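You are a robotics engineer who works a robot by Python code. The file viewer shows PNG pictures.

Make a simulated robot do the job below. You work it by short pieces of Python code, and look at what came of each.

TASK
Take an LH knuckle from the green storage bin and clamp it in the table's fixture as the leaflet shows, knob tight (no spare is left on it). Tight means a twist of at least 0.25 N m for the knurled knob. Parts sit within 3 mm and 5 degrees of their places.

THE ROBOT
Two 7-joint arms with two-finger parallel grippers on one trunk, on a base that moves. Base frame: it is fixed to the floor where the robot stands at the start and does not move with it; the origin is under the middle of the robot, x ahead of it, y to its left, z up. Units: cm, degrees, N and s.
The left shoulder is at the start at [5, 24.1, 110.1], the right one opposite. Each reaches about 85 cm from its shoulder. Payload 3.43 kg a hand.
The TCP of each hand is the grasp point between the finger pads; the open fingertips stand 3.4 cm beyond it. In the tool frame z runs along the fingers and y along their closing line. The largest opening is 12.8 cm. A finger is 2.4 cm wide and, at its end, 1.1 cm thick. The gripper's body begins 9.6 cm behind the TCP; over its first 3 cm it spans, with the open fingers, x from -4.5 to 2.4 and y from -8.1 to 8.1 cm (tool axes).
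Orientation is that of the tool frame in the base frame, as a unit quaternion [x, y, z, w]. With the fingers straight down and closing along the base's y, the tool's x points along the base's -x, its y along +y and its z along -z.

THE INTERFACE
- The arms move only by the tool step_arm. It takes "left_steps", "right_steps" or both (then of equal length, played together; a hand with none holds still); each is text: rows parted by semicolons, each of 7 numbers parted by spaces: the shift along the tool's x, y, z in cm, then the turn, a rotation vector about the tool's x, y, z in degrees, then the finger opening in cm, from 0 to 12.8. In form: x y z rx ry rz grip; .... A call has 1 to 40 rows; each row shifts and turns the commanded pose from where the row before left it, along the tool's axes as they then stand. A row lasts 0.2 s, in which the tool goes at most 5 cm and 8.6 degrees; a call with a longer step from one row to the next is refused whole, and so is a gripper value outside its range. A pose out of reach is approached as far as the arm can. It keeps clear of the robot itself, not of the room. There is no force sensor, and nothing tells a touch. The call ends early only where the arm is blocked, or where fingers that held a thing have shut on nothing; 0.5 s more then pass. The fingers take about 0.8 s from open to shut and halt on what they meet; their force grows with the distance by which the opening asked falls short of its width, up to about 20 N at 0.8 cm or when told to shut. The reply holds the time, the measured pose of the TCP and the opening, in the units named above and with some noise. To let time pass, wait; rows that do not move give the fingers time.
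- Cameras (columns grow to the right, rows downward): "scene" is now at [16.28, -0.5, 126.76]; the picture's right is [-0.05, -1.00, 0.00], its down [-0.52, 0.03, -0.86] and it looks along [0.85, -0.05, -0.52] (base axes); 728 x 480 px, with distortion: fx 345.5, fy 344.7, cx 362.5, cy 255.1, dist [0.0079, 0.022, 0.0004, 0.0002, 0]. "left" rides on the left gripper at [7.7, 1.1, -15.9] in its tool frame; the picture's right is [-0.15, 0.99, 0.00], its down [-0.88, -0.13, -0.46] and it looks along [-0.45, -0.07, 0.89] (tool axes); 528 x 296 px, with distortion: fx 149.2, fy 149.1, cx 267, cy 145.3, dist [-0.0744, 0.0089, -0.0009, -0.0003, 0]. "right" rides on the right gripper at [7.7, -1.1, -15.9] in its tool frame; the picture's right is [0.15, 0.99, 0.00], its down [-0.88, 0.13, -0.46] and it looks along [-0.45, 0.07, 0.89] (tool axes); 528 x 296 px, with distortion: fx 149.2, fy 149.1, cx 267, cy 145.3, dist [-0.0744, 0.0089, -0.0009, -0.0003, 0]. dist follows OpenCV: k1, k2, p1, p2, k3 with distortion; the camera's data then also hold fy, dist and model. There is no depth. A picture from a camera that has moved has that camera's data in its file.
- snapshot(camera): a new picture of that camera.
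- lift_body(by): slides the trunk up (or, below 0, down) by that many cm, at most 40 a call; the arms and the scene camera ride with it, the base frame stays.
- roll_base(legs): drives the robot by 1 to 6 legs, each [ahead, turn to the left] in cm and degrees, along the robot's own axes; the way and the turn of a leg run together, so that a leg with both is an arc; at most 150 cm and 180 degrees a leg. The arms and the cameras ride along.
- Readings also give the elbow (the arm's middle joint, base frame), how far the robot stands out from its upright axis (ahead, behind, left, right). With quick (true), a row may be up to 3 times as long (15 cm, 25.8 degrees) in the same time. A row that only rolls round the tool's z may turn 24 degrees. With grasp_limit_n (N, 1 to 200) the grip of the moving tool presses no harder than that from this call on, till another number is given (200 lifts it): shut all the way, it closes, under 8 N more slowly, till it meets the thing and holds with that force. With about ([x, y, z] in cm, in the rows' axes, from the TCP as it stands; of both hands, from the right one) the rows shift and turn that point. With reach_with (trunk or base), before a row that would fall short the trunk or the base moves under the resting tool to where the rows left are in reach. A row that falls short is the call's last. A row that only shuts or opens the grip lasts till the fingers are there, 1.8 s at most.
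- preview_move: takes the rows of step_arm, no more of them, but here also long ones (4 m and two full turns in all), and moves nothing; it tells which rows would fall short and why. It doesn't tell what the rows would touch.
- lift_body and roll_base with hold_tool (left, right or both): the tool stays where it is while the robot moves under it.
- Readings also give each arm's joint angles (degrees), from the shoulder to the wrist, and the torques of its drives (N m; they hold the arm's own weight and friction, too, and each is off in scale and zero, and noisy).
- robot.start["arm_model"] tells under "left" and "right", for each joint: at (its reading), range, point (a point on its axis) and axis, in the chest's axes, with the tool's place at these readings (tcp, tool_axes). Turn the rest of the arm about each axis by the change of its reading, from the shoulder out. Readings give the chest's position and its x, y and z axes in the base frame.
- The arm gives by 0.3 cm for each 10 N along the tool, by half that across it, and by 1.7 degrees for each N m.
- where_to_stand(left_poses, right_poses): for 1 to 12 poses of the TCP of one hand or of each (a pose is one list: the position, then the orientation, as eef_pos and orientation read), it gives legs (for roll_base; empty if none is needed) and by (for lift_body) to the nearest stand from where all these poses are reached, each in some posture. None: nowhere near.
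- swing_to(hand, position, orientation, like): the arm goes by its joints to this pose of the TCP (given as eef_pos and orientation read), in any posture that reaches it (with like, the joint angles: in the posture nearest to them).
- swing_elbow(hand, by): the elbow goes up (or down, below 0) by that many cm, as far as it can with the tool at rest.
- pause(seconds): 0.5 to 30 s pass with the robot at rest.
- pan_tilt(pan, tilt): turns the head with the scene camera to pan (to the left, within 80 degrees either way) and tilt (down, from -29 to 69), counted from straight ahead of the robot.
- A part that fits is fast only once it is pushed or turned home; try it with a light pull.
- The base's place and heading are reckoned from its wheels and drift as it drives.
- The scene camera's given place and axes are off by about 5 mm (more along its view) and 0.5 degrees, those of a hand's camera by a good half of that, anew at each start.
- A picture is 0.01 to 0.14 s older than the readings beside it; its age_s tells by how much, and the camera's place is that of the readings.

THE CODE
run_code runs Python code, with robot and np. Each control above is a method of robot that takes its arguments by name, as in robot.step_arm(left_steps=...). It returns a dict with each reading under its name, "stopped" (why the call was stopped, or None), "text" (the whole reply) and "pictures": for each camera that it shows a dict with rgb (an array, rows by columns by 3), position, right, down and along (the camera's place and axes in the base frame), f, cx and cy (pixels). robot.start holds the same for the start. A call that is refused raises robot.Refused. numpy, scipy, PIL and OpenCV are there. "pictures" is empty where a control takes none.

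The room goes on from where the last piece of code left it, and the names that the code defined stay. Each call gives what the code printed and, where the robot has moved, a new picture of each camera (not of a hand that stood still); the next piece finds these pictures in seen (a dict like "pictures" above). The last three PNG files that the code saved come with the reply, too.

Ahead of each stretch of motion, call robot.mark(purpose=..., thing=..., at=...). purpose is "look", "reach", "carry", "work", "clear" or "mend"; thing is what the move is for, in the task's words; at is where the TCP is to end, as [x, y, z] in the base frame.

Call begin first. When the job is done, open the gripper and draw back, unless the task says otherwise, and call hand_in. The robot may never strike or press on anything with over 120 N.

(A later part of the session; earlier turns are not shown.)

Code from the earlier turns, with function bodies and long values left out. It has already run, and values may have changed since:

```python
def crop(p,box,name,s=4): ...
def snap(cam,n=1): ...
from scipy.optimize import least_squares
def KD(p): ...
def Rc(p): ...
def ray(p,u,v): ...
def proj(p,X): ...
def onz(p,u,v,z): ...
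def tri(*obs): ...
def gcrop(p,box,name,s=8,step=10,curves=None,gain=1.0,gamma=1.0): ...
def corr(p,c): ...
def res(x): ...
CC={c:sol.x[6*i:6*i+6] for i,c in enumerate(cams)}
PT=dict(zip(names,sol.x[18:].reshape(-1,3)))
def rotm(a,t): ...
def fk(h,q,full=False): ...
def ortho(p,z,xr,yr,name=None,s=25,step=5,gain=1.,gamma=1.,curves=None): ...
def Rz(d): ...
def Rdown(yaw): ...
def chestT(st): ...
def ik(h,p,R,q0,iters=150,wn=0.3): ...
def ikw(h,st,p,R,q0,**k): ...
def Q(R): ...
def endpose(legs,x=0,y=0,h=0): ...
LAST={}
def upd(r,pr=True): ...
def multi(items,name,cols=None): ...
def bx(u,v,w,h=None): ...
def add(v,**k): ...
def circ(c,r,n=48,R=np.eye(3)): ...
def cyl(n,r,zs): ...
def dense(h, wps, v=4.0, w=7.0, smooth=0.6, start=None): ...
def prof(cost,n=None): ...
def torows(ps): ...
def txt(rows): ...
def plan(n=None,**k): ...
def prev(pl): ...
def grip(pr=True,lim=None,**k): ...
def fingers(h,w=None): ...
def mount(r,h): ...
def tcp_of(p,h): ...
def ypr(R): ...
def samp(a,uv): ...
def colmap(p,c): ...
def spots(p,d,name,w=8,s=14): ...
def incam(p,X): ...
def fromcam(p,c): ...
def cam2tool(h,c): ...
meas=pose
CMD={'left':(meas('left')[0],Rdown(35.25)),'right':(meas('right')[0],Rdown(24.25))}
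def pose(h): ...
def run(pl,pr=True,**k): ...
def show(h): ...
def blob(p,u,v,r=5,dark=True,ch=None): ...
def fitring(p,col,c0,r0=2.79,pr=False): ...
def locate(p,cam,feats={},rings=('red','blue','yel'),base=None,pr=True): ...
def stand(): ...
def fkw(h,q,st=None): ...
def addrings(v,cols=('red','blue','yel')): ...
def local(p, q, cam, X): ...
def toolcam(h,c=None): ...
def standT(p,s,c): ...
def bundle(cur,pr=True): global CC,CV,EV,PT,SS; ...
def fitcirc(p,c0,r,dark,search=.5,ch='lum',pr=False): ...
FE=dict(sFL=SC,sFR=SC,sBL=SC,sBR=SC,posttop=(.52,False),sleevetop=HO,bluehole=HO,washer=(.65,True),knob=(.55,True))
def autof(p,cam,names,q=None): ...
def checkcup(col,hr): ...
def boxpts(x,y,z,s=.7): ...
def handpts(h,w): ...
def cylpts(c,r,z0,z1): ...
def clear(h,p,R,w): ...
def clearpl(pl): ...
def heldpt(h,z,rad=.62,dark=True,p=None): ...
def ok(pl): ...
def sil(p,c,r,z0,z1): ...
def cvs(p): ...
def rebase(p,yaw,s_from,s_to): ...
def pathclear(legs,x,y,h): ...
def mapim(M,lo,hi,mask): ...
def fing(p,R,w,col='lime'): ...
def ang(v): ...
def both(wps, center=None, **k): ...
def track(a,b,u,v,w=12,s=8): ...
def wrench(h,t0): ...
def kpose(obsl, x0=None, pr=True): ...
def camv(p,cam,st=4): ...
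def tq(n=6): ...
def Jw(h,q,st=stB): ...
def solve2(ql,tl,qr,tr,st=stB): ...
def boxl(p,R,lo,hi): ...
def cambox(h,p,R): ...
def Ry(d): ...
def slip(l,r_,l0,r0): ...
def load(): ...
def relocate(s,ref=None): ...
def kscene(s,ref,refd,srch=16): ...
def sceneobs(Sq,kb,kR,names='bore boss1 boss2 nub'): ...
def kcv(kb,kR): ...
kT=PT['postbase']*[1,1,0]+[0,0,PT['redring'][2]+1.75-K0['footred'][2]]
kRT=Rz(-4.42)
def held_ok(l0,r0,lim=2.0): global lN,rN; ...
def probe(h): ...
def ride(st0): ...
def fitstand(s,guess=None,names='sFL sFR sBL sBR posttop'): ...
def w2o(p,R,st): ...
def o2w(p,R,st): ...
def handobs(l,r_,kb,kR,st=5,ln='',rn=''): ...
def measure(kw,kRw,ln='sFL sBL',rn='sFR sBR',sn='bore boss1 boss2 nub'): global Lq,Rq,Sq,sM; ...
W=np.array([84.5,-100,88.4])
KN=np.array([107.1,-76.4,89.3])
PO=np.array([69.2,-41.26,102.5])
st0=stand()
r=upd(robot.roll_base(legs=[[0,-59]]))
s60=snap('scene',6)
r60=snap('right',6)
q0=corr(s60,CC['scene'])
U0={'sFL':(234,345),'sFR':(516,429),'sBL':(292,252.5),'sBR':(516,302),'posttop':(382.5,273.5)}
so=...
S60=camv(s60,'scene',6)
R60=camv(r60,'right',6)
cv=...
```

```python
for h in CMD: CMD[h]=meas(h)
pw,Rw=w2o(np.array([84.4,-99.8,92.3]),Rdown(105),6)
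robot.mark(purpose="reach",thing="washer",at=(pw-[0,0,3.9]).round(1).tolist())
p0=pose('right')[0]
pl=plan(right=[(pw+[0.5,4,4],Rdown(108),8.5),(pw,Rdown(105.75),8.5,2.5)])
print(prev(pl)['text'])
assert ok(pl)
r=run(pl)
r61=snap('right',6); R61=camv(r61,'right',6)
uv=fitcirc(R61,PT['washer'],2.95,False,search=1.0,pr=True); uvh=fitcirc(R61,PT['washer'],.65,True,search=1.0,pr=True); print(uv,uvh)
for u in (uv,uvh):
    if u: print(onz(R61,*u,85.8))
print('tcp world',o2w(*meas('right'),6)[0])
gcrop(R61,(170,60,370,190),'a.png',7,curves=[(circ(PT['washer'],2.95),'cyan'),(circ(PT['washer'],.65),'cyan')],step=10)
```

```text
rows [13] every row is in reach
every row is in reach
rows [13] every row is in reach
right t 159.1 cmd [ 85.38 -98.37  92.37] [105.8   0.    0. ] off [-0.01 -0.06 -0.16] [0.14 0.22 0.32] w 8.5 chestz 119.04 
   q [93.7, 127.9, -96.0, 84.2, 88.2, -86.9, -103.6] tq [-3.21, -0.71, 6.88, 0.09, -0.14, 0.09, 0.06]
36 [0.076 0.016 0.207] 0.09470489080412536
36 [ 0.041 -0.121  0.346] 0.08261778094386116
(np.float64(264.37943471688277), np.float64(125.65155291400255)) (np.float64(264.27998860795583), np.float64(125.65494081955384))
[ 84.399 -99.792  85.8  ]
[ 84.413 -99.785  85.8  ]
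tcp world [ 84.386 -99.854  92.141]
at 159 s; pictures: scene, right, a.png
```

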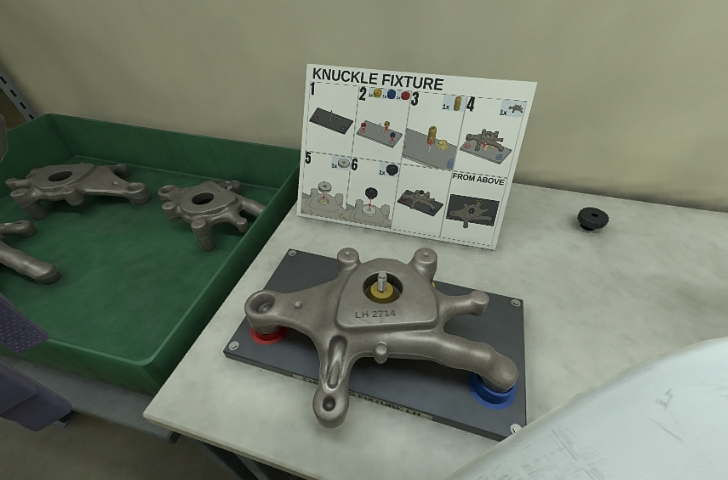

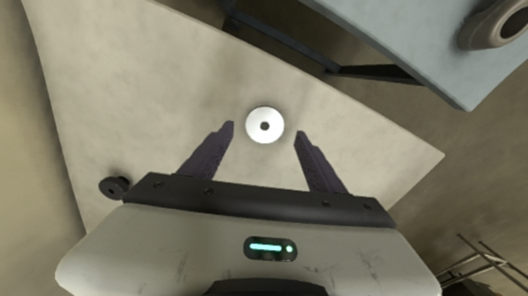

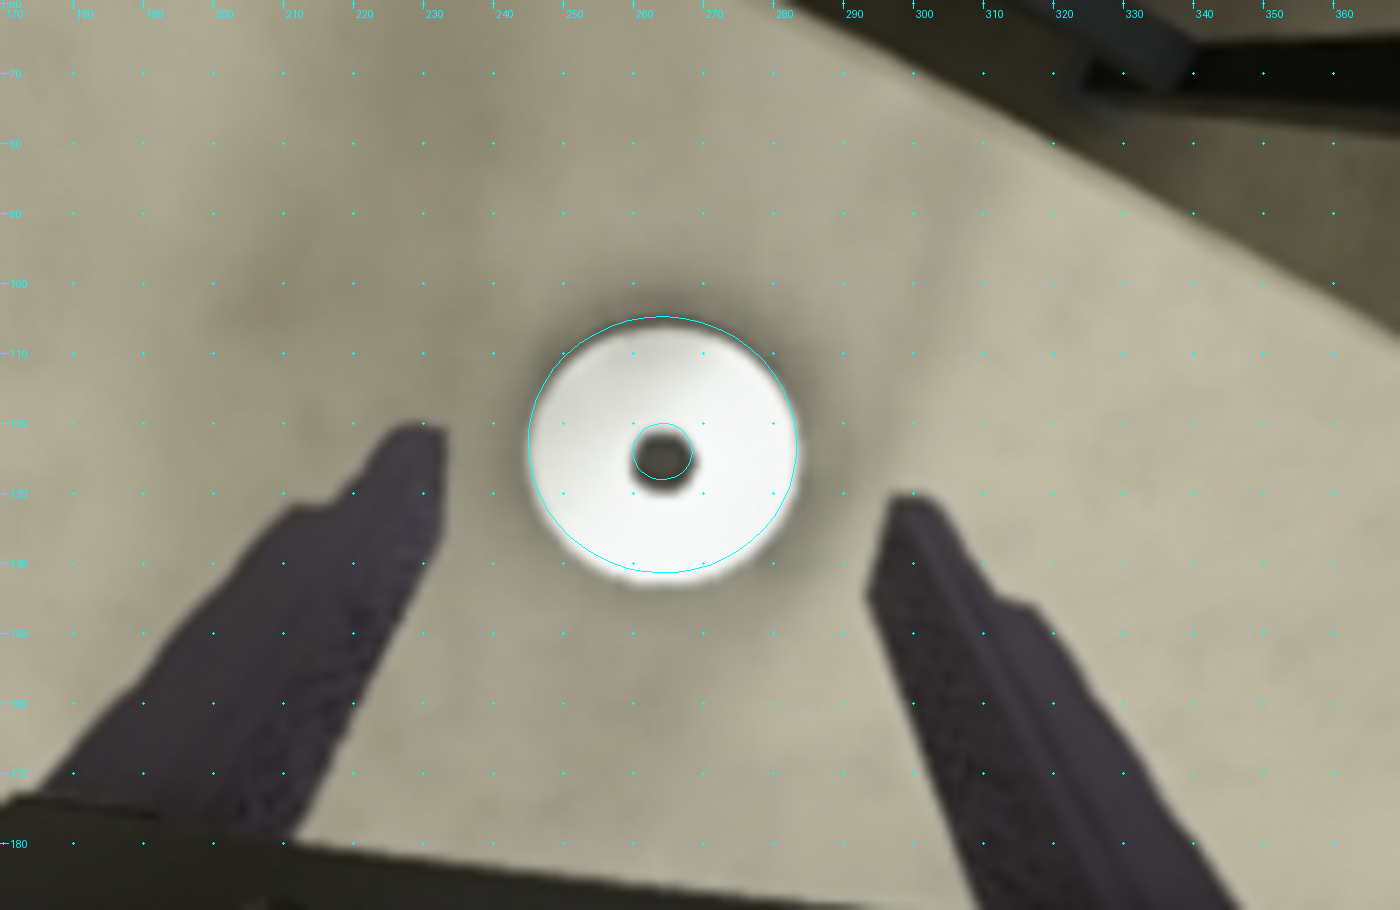

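```python
so=least_squares(lambda X:np.r_[proj(R60,X)[0]-[386.08,10.71],proj(R61,X)[0]-uvh],PT['washer']); print(so.x,so.fun)
ms=np.mean([o2w(*meas('right'),6)[0] for i in range(4)],0); print(ms)
dz=(min(so.x[2],85.85)-0.78+3.4)-ms[2]; print('dz',dz)
assert -4.1<dz<-3.5
p,R=pose('right')
pl=plan(right=[(p+[0.02,0.05,dz],R,7.6)],v=1.5)
r=run(pl)
r=grip(right=0)
print(heldpt('right',2.62,.65,True), heldpt('right',2.62,2.95,False))
```

```text
[ 84.384 -99.767  85.759] [-0.126 -0.158  0.123  0.077]
[ 84.386 -99.854  92.141]
dz -3.7621117877752397
right t 160.4 cmd [ 85.4  -98.32  88.61] [105.8   0.    0. ] off [ 0.1  -0.19 -0.02] [ 0.14 -0.28 -0.17] w 7.71 chestz 118.81 
   q [96.9, 127.9, -102.7, 83.4, 86.8, -82.1, -103.4] tq [-2.99, -1.4, 6.76, 0.17, -0.11, 0.04, 0.04]
right t 161.7 cmd [ 85.4  -98.32  88.61] [105.8   0.    0. ] off [ 0.02 -0.03  0.03] [ 0.21 -0.28 -0.25] w 5.82 chestz 118.81 
   q [96.8, 127.9, -102.7, 83.5, 86.9, -82.1, -103.3] tq [-3.32, -1.45, 6.72, 0.44, -0.16, 0.14, 0.05]
(array([0.089, 0.013, 2.62 ]), (np.float64(264.44475688447386), np.float64(134.50952335434647))) (array([0.089, 0.024, 2.62 ]), (np.float64(264.5308586183545), np.float64(134.51711789876495)))
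at 162 s; pictures: scene, right
```

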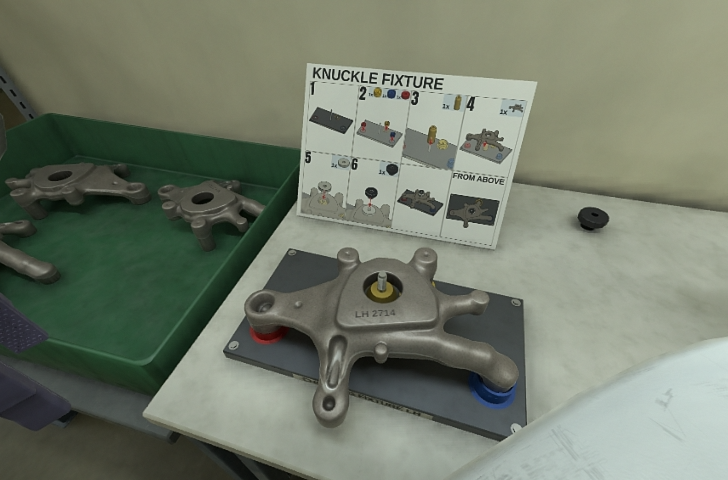

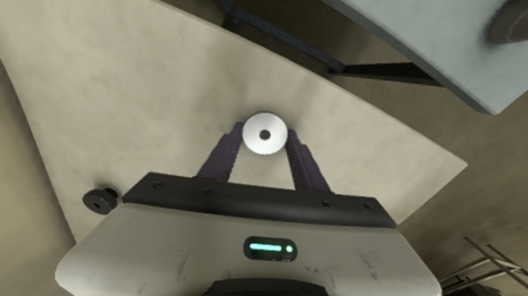

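```python
hw=np.array([0.089,0.02,2.62])
RP=Rdown(200); tw=PT['posttop']+[0,0,1.0+1.0]-RP@hw
pP,RPo=w2o(tw,RP,6)
robot.mark(purpose="carry",thing="washer",at=(pP-[0,0,3.6]).round(1).tolist())
p,R=pose('right')
pl=plan(right=[(p+[0,0,3],R,0,2.0),(p+[-1,8,11],Rdown(118),0),(pP+[7,-22,1.8],Rdown(165),0),(pP+[1,-3,1.5],RPo,0),(pP,RPo,0,1.5)])
print(len(pl['right'])); assert ok(pl)
r=run(pl)
def overpost(hz,rout,rin,dark_out=False,tag='washer'):
    s=snap('scene',6); rr=snap('right',6)
    Sq=locate(s,'scene',autof(s,'scene','sFL sBL sBR',q=dict(S60,rgb=s['rgb'])),rings=(),base=camv(s,'scene',6))
    Rq0=camv(rr,'right',6)
    return s,rr,Sq,Rq0
s62,r62,S62,R62=overpost(2.62,2.95,.65)
mw,Rw_=o2w(*meas('right'),6); hc=mw+Rw_@hw; print('hole by arm',hc,hc-PT['posttop'])
print(heldpt('right',2.62,.65,True,r62), heldpt('right',2.62,2.95,False,r62))
cv=[(circ(PT[n],FE[n][0]),'cyan') for n in 'sFL sFR sBL sBR posttop'.split()]+[circ(hc,2.95),circ(hc,.65),circ(hc-[0,0,1],2.95)]
gcrop(S62,(335,215,435,315),'a.png',10,gain=1.3,curves=cv,step=10)
gcrop(R62,(150,50,400,200),'b.png',6,curves=cv,step=10)
```

```text
22
rows [22] every row is in reach
right t 166.6 cmd [ 69.35 -40.02 104.2 ] [-159.2   -0.2    0.1] off [-0.18 -0.06 -0.04] [ 0.06 -0.25 -0.02] w 5.82 chestz 118.98 
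   q [94.8, 49.2, -78.4, 117.4, 99.9, -102.2, -85.1] tq [10.82, -0.33, 6.85, -1.23, -0.17, 0.11, 0.01]
['sFL', 'sBL', 'sBR']
scene corr [-0.017 -0.042 -0.014 -0.02   0.01  -0.041] res [[-0.0, -0.1], [-0.0, 0.1], [0.1, -0.0]]
hole by arm [ 69.021 -41.316 101.606] [-0.172 -0.053  1.964]
(array([0.034, 0.055, 2.62 ]), (np.float64(264.7007505529639), np.float64(134.9327276719676))) (array([0.151, 0.053, 2.62 ]), (np.float64(264.81477756484327), np.float64(134.1205090522961)))
at 167 s; pictures: scene, right, a.png, b.png
```

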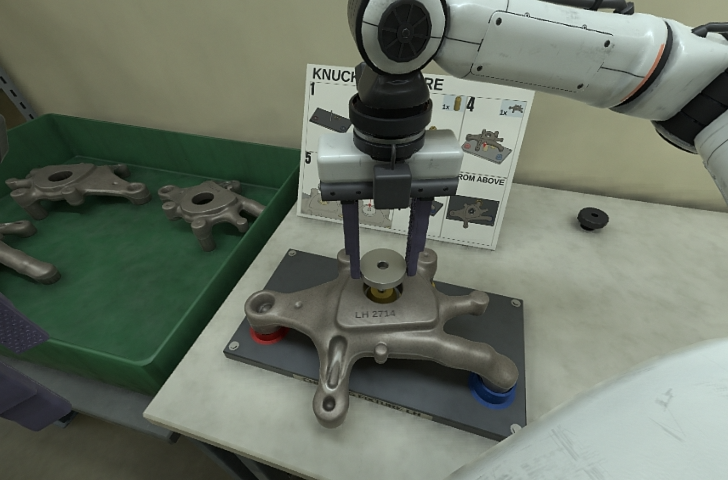

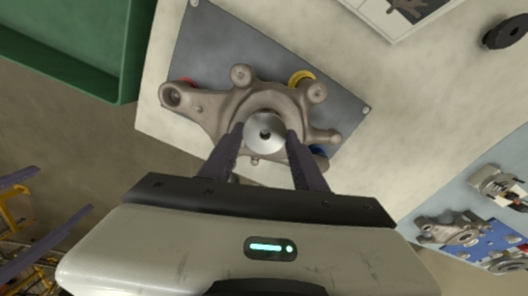

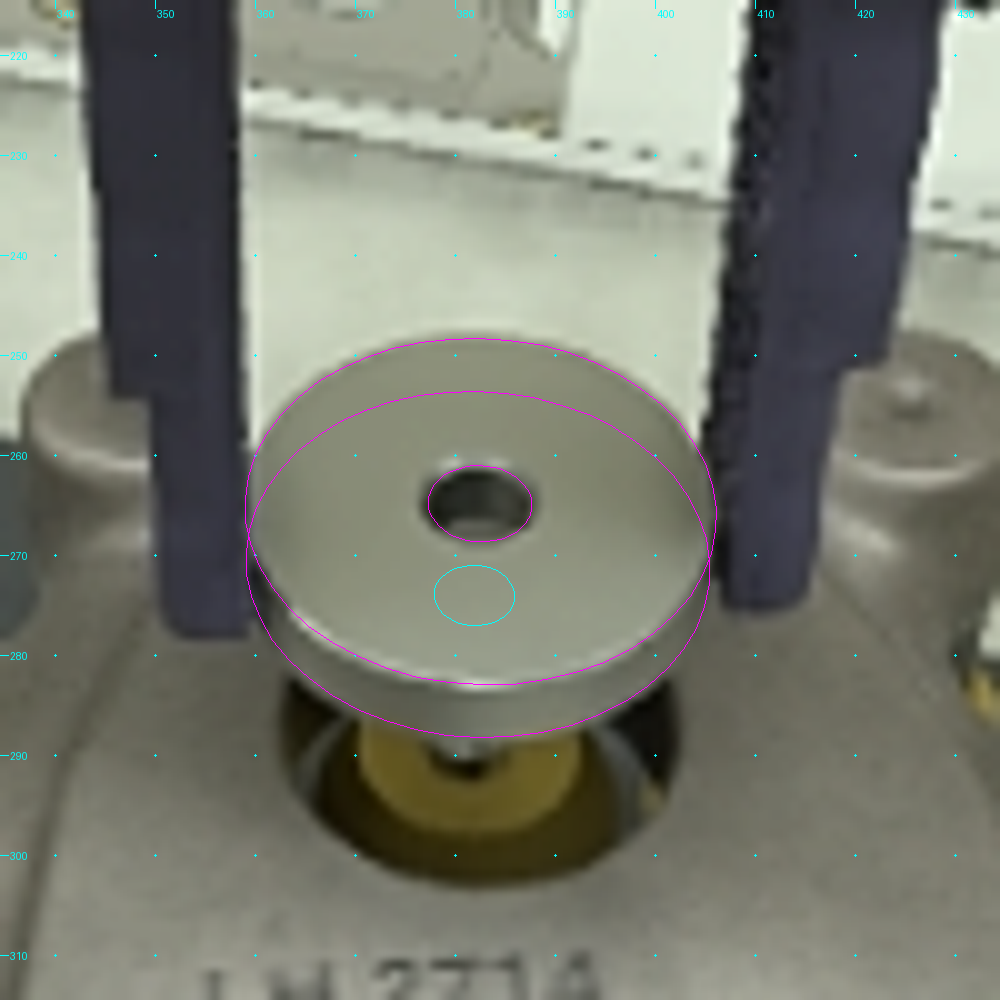

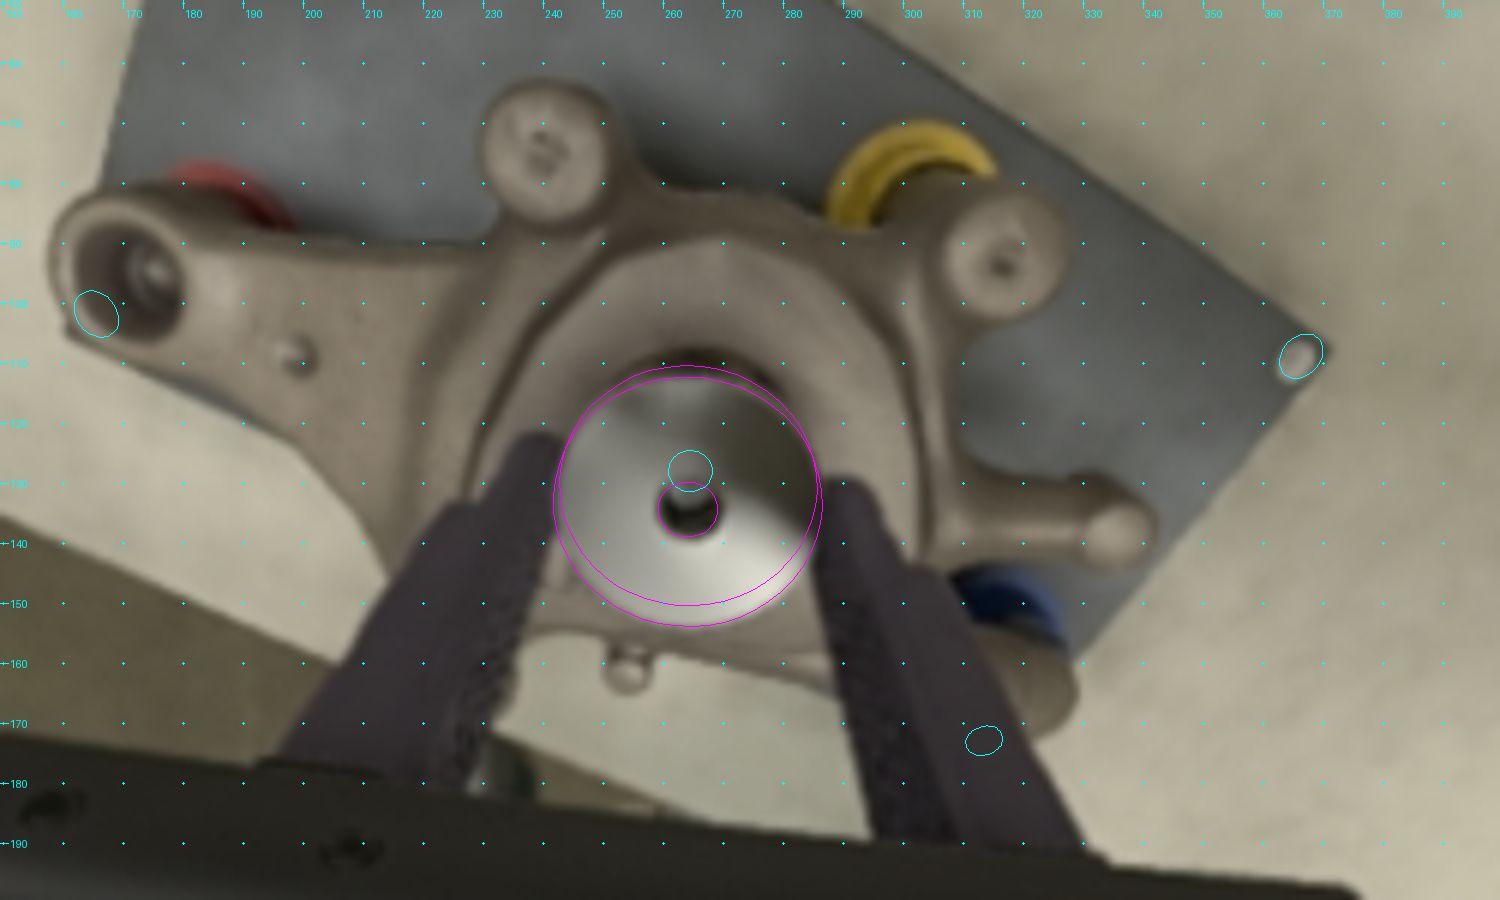

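```python
def holefix(s,rr,Sq,Rq0,hc,rin=.68,rout=2.95,outdark=False,uvr=None):
    f=autof(rr,'right','sBL sBR sFL sFR knob',q=Rq0); f={n:v for n,v in f.items() if np.linalg.norm(proj(Rq0,PT[n])[0]-v[:2])<1.6 and n in VIS}
    Rq=locate(rr,'right',f,rings=(),base=Rq0)
    us=fitcirc(Sq,hc,rin,True,pr=True); ur=uvr if uvr is not None else fitcirc(Rq,hc,rin,True,pr=True)
    X,e=tri((Sq,*us),(Rq,*ur)); print('tri',X-PT['posttop'],e,'scene on z',onz(Sq,*us,hc[2])-PT['posttop'],'arm',hc-PT['posttop'])
    return X,Rq
VIS=['sBL','sBR']
up=fitcirc(S60,PT['posttop'],.52,False,pr=True); print('post in S60',onz(S60,*up,PT['posttop'][2])-PT['posttop'])
X,_=holefix(s62,r62,S62,R62,hc,uvr=(264.6,134.5))
gcrop(S60,(362,262,402,305),'a.png',20,gain=1.3,curves=[(circ(PT['posttop'],.55),'cyan'),(circ(PT['posttop']-[0,0,2.7],.55),'cyan')],step=0)
```

```text
34 [-0.103 -0.344  0.071] 0.5501010711954502
post in S60 [0.031 0.004 0.   ]
['sBR', 'knob']
right corr [ 0.085 -0.085 -0.035  0.107  0.146 -0.058] res [[0.1, -0.1]]
36 [-0.059 -0.019 -0.091] 0.19021204634177652
tri [-0.045 -0.1    1.808] [[0.7, -0.1], [-0.7, -0.2]] scene on z [-0.218 -0.046  1.964] arm [-0.172 -0.053  1.964]
at 167 s; pictures: a.png
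```

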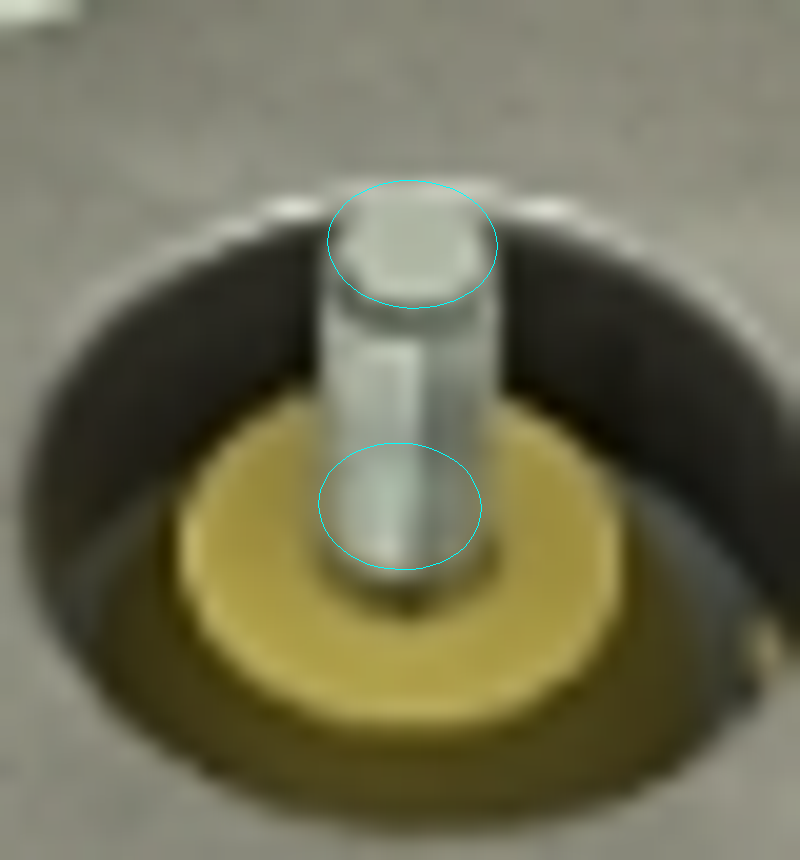

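```python
p,R=pose('right')
pl=plan(right=[(p+[0.08,0.04,-0.5],R,0),(p+[0.08,0.04,-1.6],R,0)],v=0.5)
r=run(pl)
s63,r63,S63,R63=overpost(2.62,2.95,.65)
mw,Rw_=o2w(*meas('right'),6); hc=mw+Rw_@hw; print('hole by arm',hc-PT['posttop'])
cv=[(circ(PT[n],FE[n][0]),'cyan') for n in 'sFL sFR sBL sBR posttop'.split()]+[circ(hc,2.95),circ(hc-[0,0,1],2.95)]
multi([(S63,(345,240,420,310),10,dict(gain=1.3,curves=cv,step=0)),(R63,(230,100,300,170),10,dict(curves=cv,step=0))],'a.png')
```

```text
right t 168.1 cmd [ 69.43 -39.98 102.6 ] [-159.2   -0.2    0.1] off [-0.22 -0.19 -0.  ] [ 0.04 -0.07  0.13] w 5.76 chestz 118.98 
   q [92.8, 49.8, -79.2, 118.3, 98.0, -100.6, -85.4] tq [10.87, 0.55, 6.62, -1.64, -0.62, -0.42, -0.03]
['sFL', 'sBL', 'sBR']
scene corr [-0.016 -0.032 -0.009 -0.022  0.005 -0.038] res [[-0.0, -0.1], [-0.0, 0.1], [0.0, -0.0]]
hole by arm [-0.135 -0.139  0.397]
at 168 s; pictures: scene, right, a.png
```

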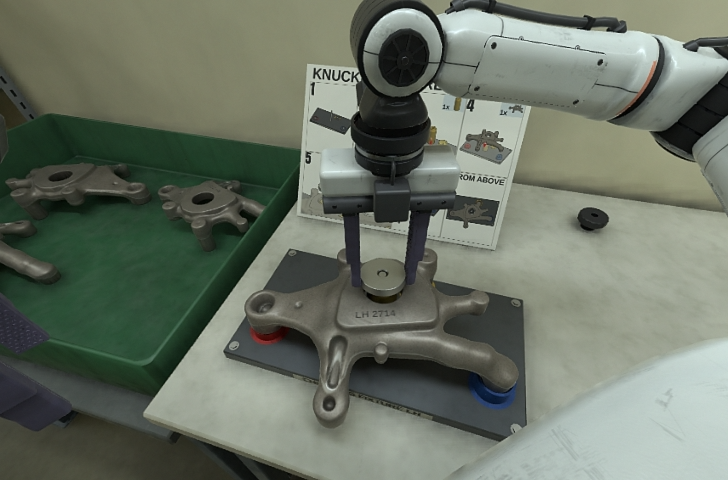

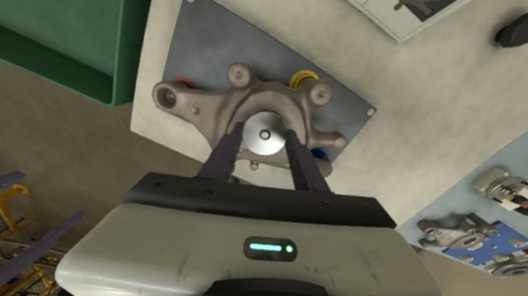

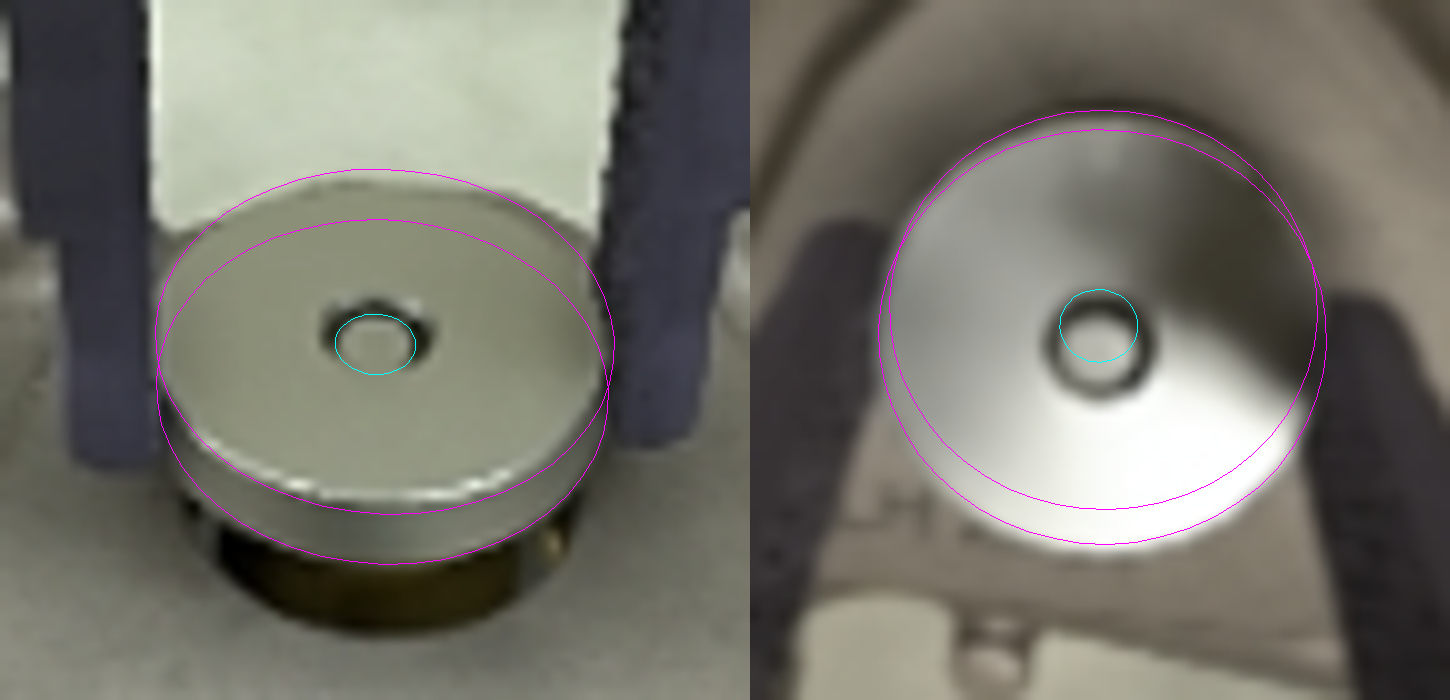

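```python
def latforce(h,dt):
    q=np.array(LAST[h+'_joint angles']); P,T,pts,axs=fk(h,q,True); c,Rb=chestT(stand())
    J=(np.cross(axs,P-pts)@Rb.T)/100
    return -np.linalg.solve(J[4:6,:2],dt)
Fl=latforce('right',np.array([-0.62+0.17,-0.42-0.11])); print('force on hand',Fl)
p,R=pose('right'); d=np.r_[np.clip(Fl*0.07,-.18,.18),0]; print(d)
pl=plan(right=[(p+d+[0,0,-0.3],R,0),(p+d+[0,0,-2.02],R,0)],v=0.5)
r=run(pl)
s64,r64,S64,R64=overpost(2.62,2.95,.65)
mw,Rw_=o2w(*meas('right'),6); hc=mw+Rw_@hw; print('hole by arm',hc-PT['posttop'])
cv=[(circ(PT[n],FE[n][0]),'cyan') for n in 'sFL sFR sBL sBR posttop'.split()]+[circ(hc,2.95),circ(hc-[0,0,1],2.95)]
multi([(S64,(345,250,420,320),10,dict(gain=1.3,curves=cv,step=0)),(R64,(230,100,300,170),10,dict(curves=cv,step=0))],'a.png')
```

```text
force on hand [-2.718  1.191]
[-0.18   0.083  0.   ]
right t 169.7 cmd [ 69.25 -39.89 100.58] [-159.2   -0.2    0.1] off [-0.16 -0.11  0.35] [ 0.2  -0.48 -0.04] w 5.75 chestz 119.01 
   q [90.9, 50.0, -80.1, 119.2, 95.4, -99.1, -85.0] tq [6.98, -0.19, 3.78, -1.34, -0.49, 0.38, -0.01]
['sFL', 'sBL', 'sBR']
scene corr [-0.013 -0.035 -0.008 -0.02   0.009 -0.037] res [[-0.0, -0.1], [-0.0, 0.1], [0.0, -0.0]]
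hole by arm [-0.229  0.033 -1.269]
at 170 s; pictures: scene, right, a.png
```

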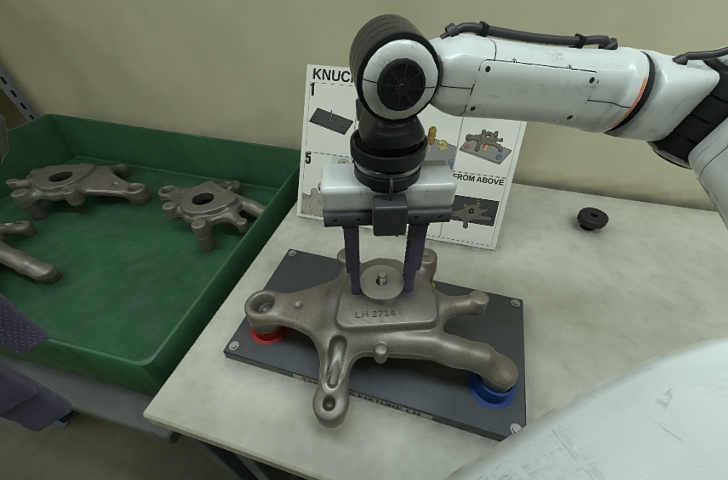

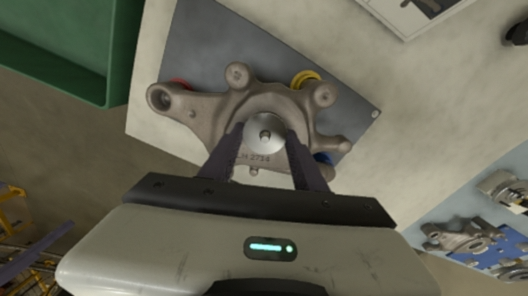

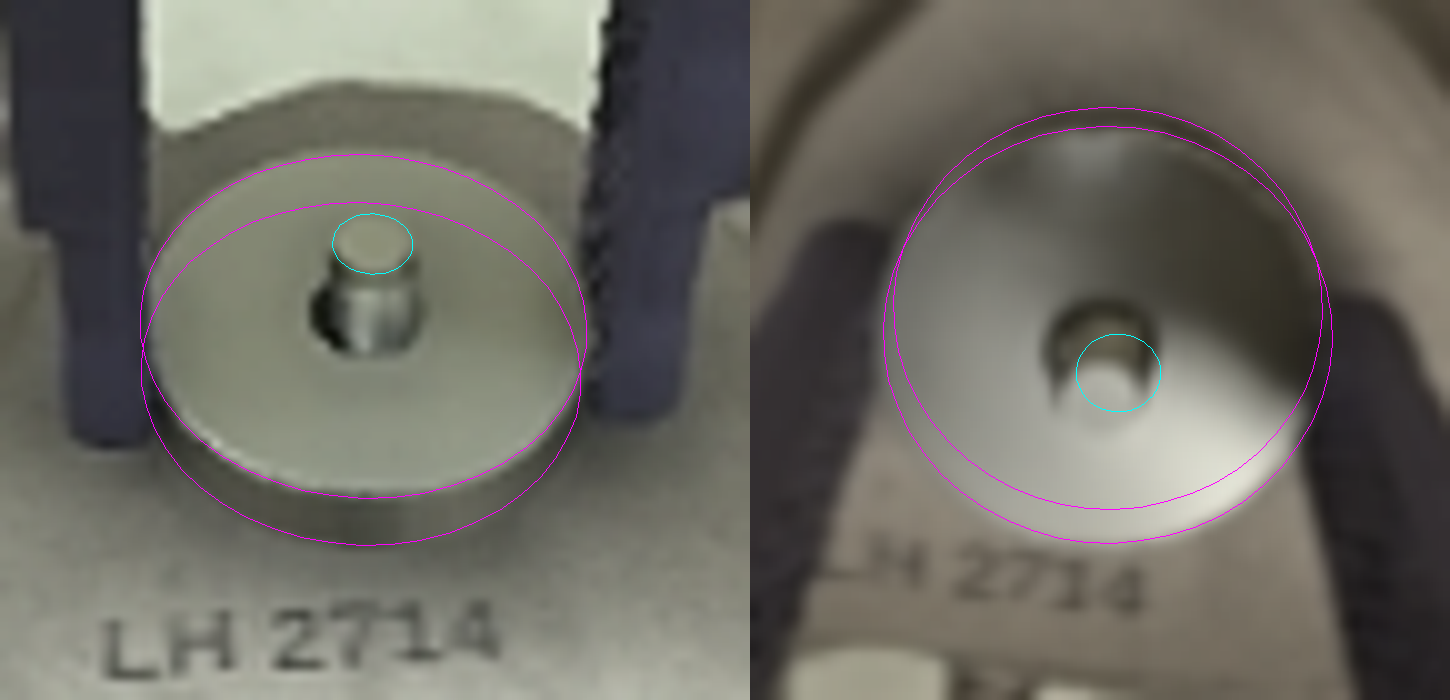

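```python
robot.mark(purpose="clear",thing="washer",at=[69.2,-39.9,106.0])
r=grip(right=7.8)
s65,r65,S65,R65=overpost(2.62,2.95,.65)
M65=meas('right'); print(o2w(*M65,6)[0])
cv=[(circ(PT[n],FE[n][0]),'cyan') for n in 'sFL sFR sBL sBR'.split()]
multi([(S65,(345,250,420,320),10,dict(gain=1.3,curves=cv,step=10)),(R65,(230,100,300,170),10,dict(curves=cv,step=10)),(S64,(345,250,420,320),10,dict(gain=1.3,curves=cv,step=10)),(R64,(230,100,300,170),10,dict(curves=cv,step=10))],'a.png',2)
```

```text
right t 170.7 cmd [ 69.25 -39.89 100.58] [-159.2   -0.2    0.1] off [-0.03 -0.09  0.18] [ 0.17 -0.17 -0.12] w 7.73 chestz 118.99 
   q [90.6, 50.1, -80.2, 118.9, 95.5, -98.8, -85.4] tq [8.19, 0.07, 4.55, -0.56, -0.26, 0.46, -0.02]
['sFL', 'sBL', 'sBR']
scene corr [-0.016 -0.039 -0.012 -0.023  0.01  -0.042] res [[-0.0, -0.1], [-0.0, 0.1], [0.1, -0.0]]
[ 68.986 -41.233 100.824]
at 171 s; pictures: scene, right, a.png
```

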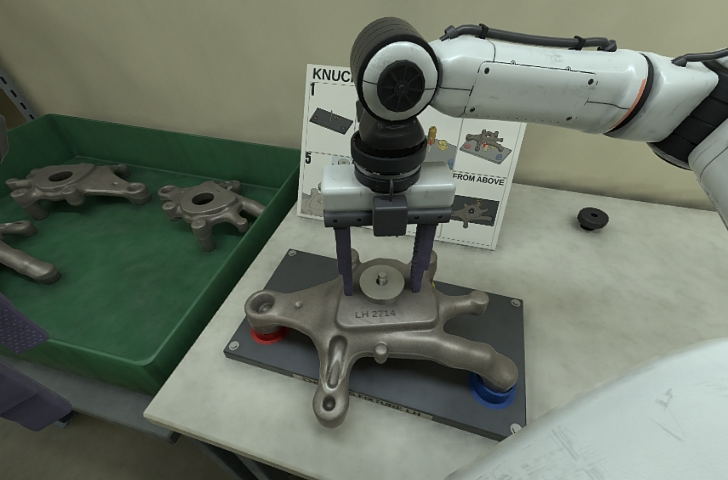

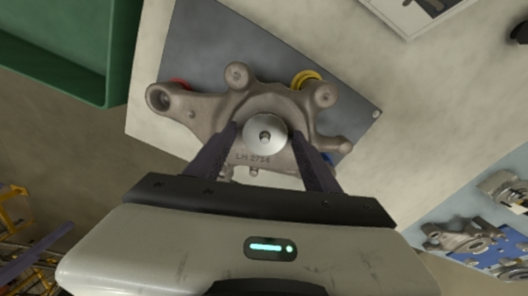

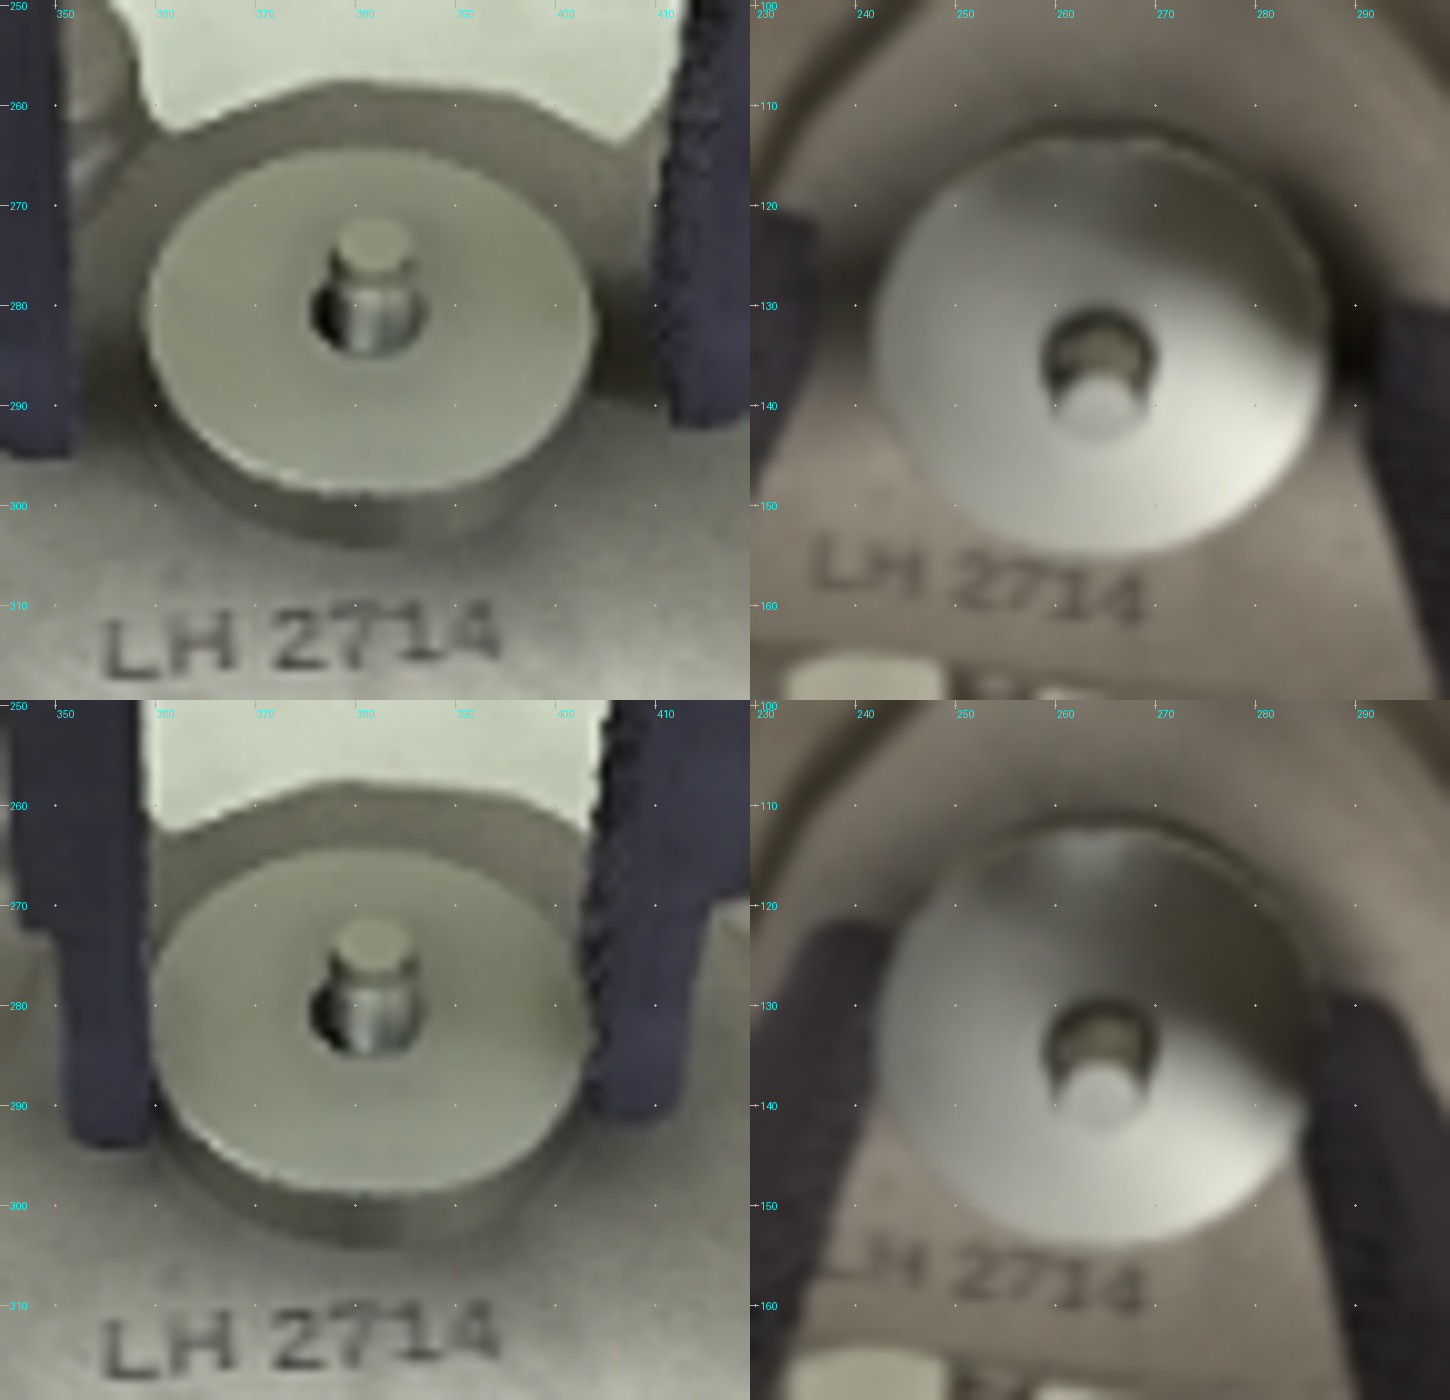

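```python
def planesweep(A,B,c,half,zs,srch=.4,res=.06):
    xs=np.arange(-half[0],half[0],res); ys=np.arange(-half[1],half[1],res); G=np.stack(np.meshgrid(xs,ys,indexing='ij'),-1).reshape(-1,2)@Rz(c[2])[:2,:2].T+c[:2]
    ma,mb=colmap(A,'lum'),colmap(B,'lum'); from scipy.ndimage import gaussian_filter as gf
    def im(p,m,z,d=(0,0)):
        a=samp(m,proj(p,np.c_[G+d,np.full(len(G),z)])).reshape(len(xs),-1); a=gf(a,1)-gf(a,6); return (a-a.mean())/a.std()
    lat=np.cross(B['position']-A['position'],[0,0,1])[:2]; lat/=np.linalg.norm(lat)
    return max(((im(A,ma,z)*im(B,mb,z,lat*t)).mean().round(3),round(z,2),round(t,2)) for z in zs for t in np.arange(-srch,srch,.04))
ct=onz(S65,375,314,97.2); print(ct)
print('text',planesweep(S65,R65,np.r_[ct[:2],20],(.6,2.4),np.arange(96.4,98,.04)))
for nm,c0,rad,dk in (('washer',[69.05,-41.25,98.3],2.9,False),('hole',[69.05,-41.25,98.3],.72,True)):
    us=fitcirc(S65,c0,rad,dk,pr=True); ur=fitcirc(R65,c0,rad,dk,pr=True)
    if us and ur: print(nm,tri((S65,*us),(R65,*ur)))
print('post',tri((S65,381.9,273.6),(R65,264.2,140.0)),PT['posttop'])
```

```text
[ 64.543 -41.674  97.2  ]
text (np.float64(0.794), np.float64(97.24), np.float64(-0.04))
36 [ 0.136 -0.229  0.582] 0.16092865342965954
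33 [-0.33   0.117  0.57 ] 0.27572901282340817
washer (array([ 69.092, -41.263,  98.305]), [[0.0, -0.0], [-0.0, -0.0]])
32 [-0.036 -0.222  0.382] 0.16054969573370914
28 [-0.093  0.957  0.266] 0.29662347771659275
hole (array([ 69.046, -41.257,  98.4  ]), [[-0.2, 0.0], [0.2, 0.0]])
post (array([ 69.073, -41.251,  99.816]), [[-0.3, 0.0], [0.3, 0.0]]) [ 69.193 -41.262  99.642]
at 171 s; pictures: none, as the robot has not moved
```

```python
POST6=np.array([69.08,-41.26,99.8]); WTOP=98.3
pk,Rk=w2o(np.array([106.95,-76.2,93.3]),Rdown(110),6); Rk=Rdown(110.75)
p,R=pose('right')
pl=plan(right=[(p+[0,0,4.5],R,7.8,2.0),(p+[6,-10,5.5],Rdown(180),7.8),(pk+[-10,3,7],Rdown(125),7.8),(pk+[-0.7,0,2.5],Rk,7.8),(pk,Rk,7.8,2.0)])
clearpl(pl); assert ok(pl)
robot.mark(purpose="reach",thing="knurled knob",at=(pk-[0,0,4.1]).round(1).tolist())
r=run(pl)
s66=snap('scene',6); r66=snap('right',6); R66=camv(r66,'right',6); S66=locate(s66,'scene',autof(s66,'scene','sFL sBL sBR',q=dict(S60,rgb=s66['rgb'])),rings=(),base=camv(s66,'scene',6))
ur=fitcirc(R66,PT['knob'],.6,True,search=1.0,pr=True); us=fitcirc(S60,PT['knob'],.6,True,pr=True)
KN6,e=tri((R66,*ur),(S60,*us),(R60,234.11,11.55)); print(KN6,e,onz(R66,*ur,87.86))
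print('tcp world',o2w(*meas('right'),6)[0])
cv=[(circ(KN6,2.5),'cyan'),(circ(KN6,.6),'cyan'),(circ(KN6-[0,0,1.5],2.5),'cyan'),(circ(KN6-[0,0,3.1],1.3),'cyan')]
multi([(R66,(230,95,300,165),10,dict(gain=2,curves=cv,step=0)),(S60,(570,195,620,245),14,dict(gain=2,curves=cv,step=0)),(R66,(230,95,300,165),10,dict(gain=2.5,step=0)),(S60,(570,195,620,245),14,dict(gain=2.5,step=0))],'a.png',2)
```

```text
right {'leaf': (7.4, 14), 'sleeve': (0.4, 15), 'post': (2.5, 0), 'knob': (2.3, 19)}
rows [20] every row is in reach
right t 175.1 cmd [107.62 -74.47  93.24] [110.7   0.    0. ] off [-0.02 -0.02  0.07] [ 0.01 -0.12  0.31] w 7.78 chestz 118.99 
   q [83.1, 71.7, -83.6, 38.4, 88.7, -88.1, -98.4] tq [8.98, 2.05, 4.14, 0.0, -0.16, 0.09, 0.07]
['sFL', 'sBL', 'sBR']
scene corr [-0.014 -0.038 -0.025 -0.022  0.015 -0.033] res [[-0.0, -0.1], [-0.1, 0.1], [0.1, -0.0]]
36 [-0.    -0.034  0.046] 0.040931432390488375
36 [-0.014 -0.001 -0.058] 0.08639443082268106
[106.975 -76.254  87.938] [[0.6, 0.1], [-0.5, 0.0], [-0.2, -0.6]] [107.05  -76.198  87.86 ]
tcp world [106.932 -76.224  93.366]
at 175 s; pictures: scene, right, a.png
```

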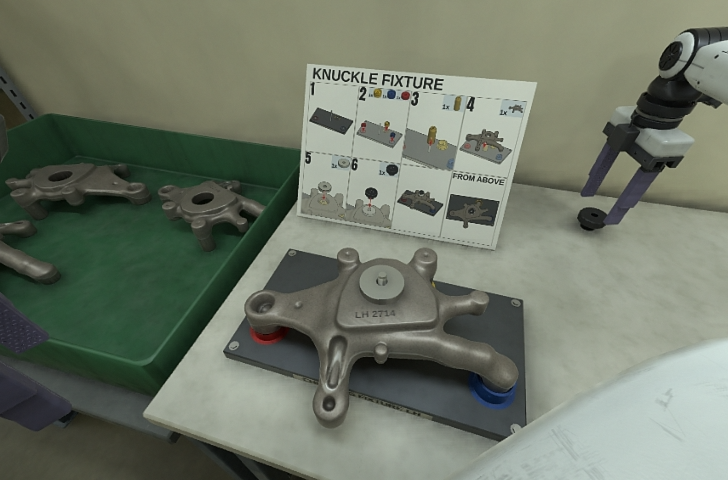

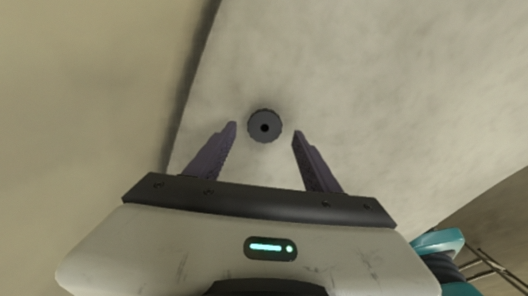

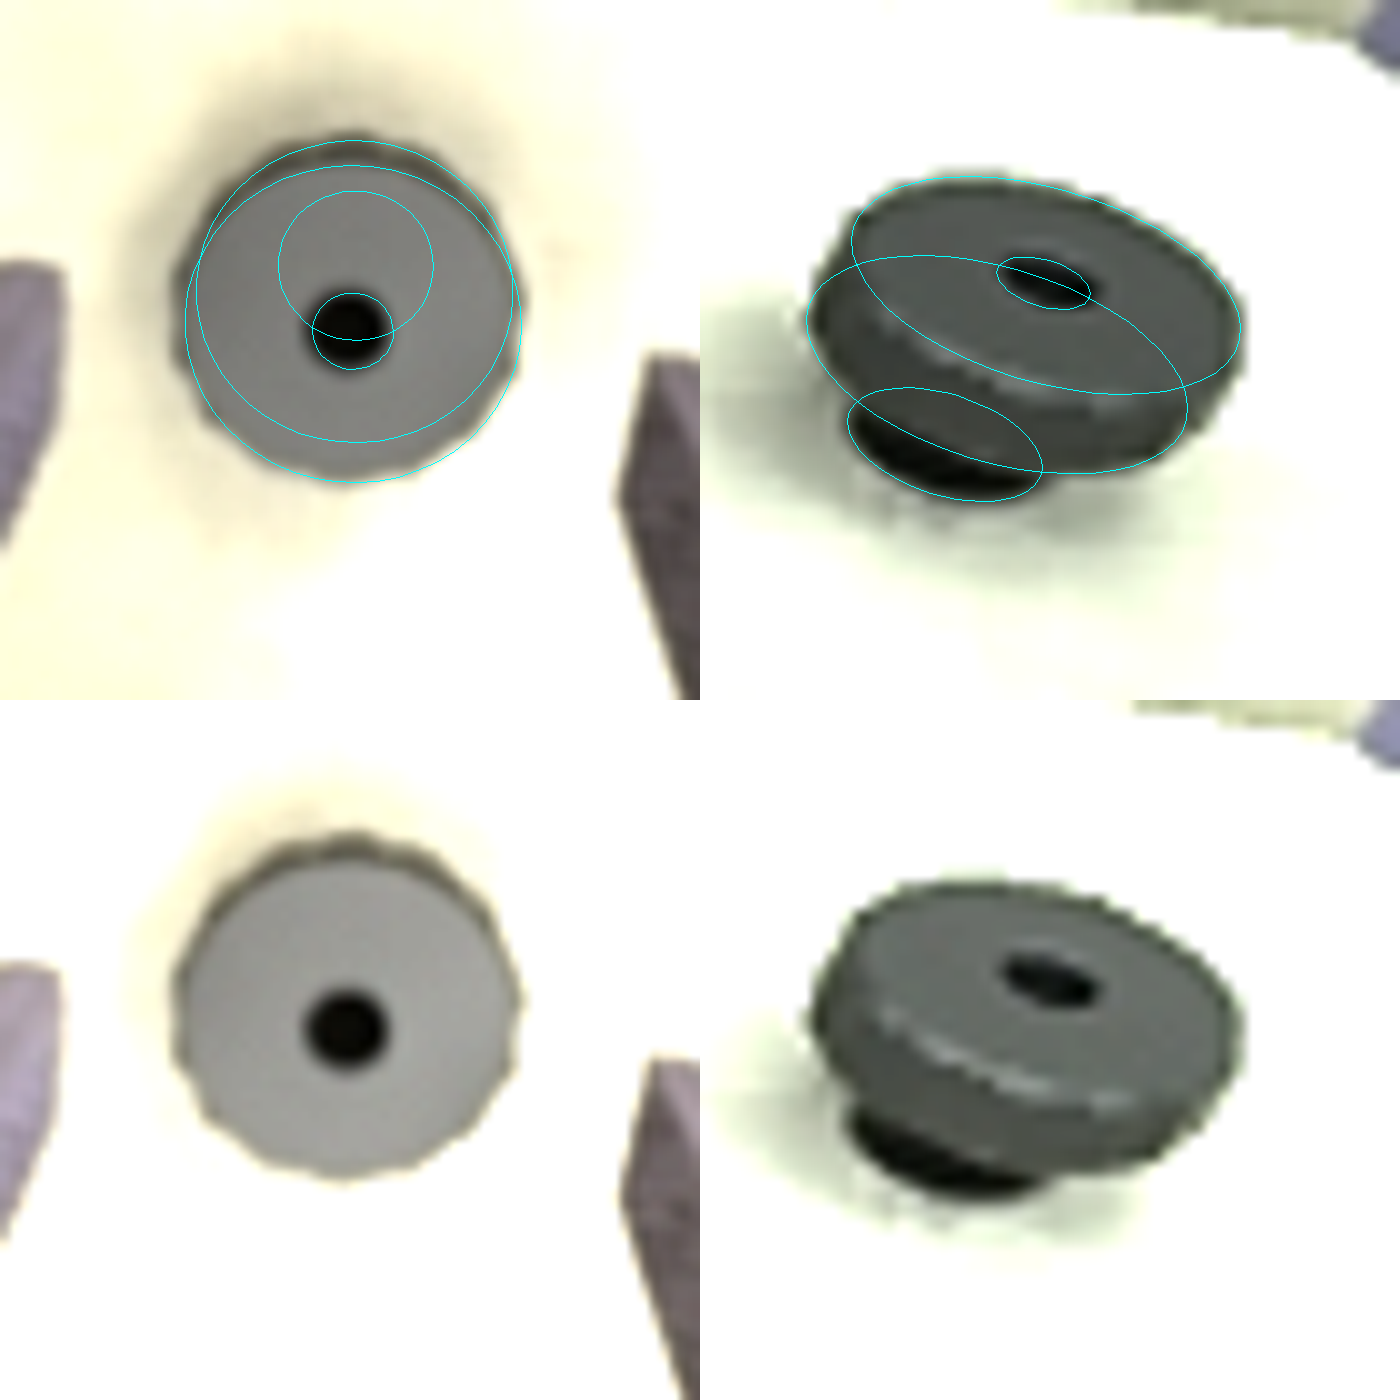

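```python
p,R=pose('right')
pl=plan(right=[(p+[0.10,0.01,-4.2],R,7.0)],v=1.5)
r=run(pl)
r=grip(right=0)
mw,Rw_=o2w(*meas('right'),6); kz=mw[2]-87.92; print(mw,kz)
hk=heldpt('right',kz,.6,True)[0]; print(hk)
```

```text
right t 176.4 cmd [107.72 -74.46  89.04] [110.7   0.    0. ] off [-0.03  0.01  0.04] [-0.09 -0.09  0.32] w 7.11 chestz 118.99 
   q [76.4, 69.6, -82.9, 35.1, 91.8, -82.9, -99.9] tq [8.83, 3.67, 4.04, -0.49, -0.05, 0.09, 0.07]
right t 177.5 cmd [107.72 -74.46  89.04] [110.7   0.    0. ] off [0.02 0.02 0.07] [-0.07 -0.19  0.31] w 5.28 chestz 118.99 
   q [76.5, 69.5, -82.8, 34.8, 91.8, -82.9, -100.0] tq [8.32, 3.41, 3.81, -0.73, -0.04, -0.03, 0.0]
[107.081 -76.157  89.168] 1.248445488792882
[-0.015  0.033  1.248]
at 178 s; pictures: scene, right
```

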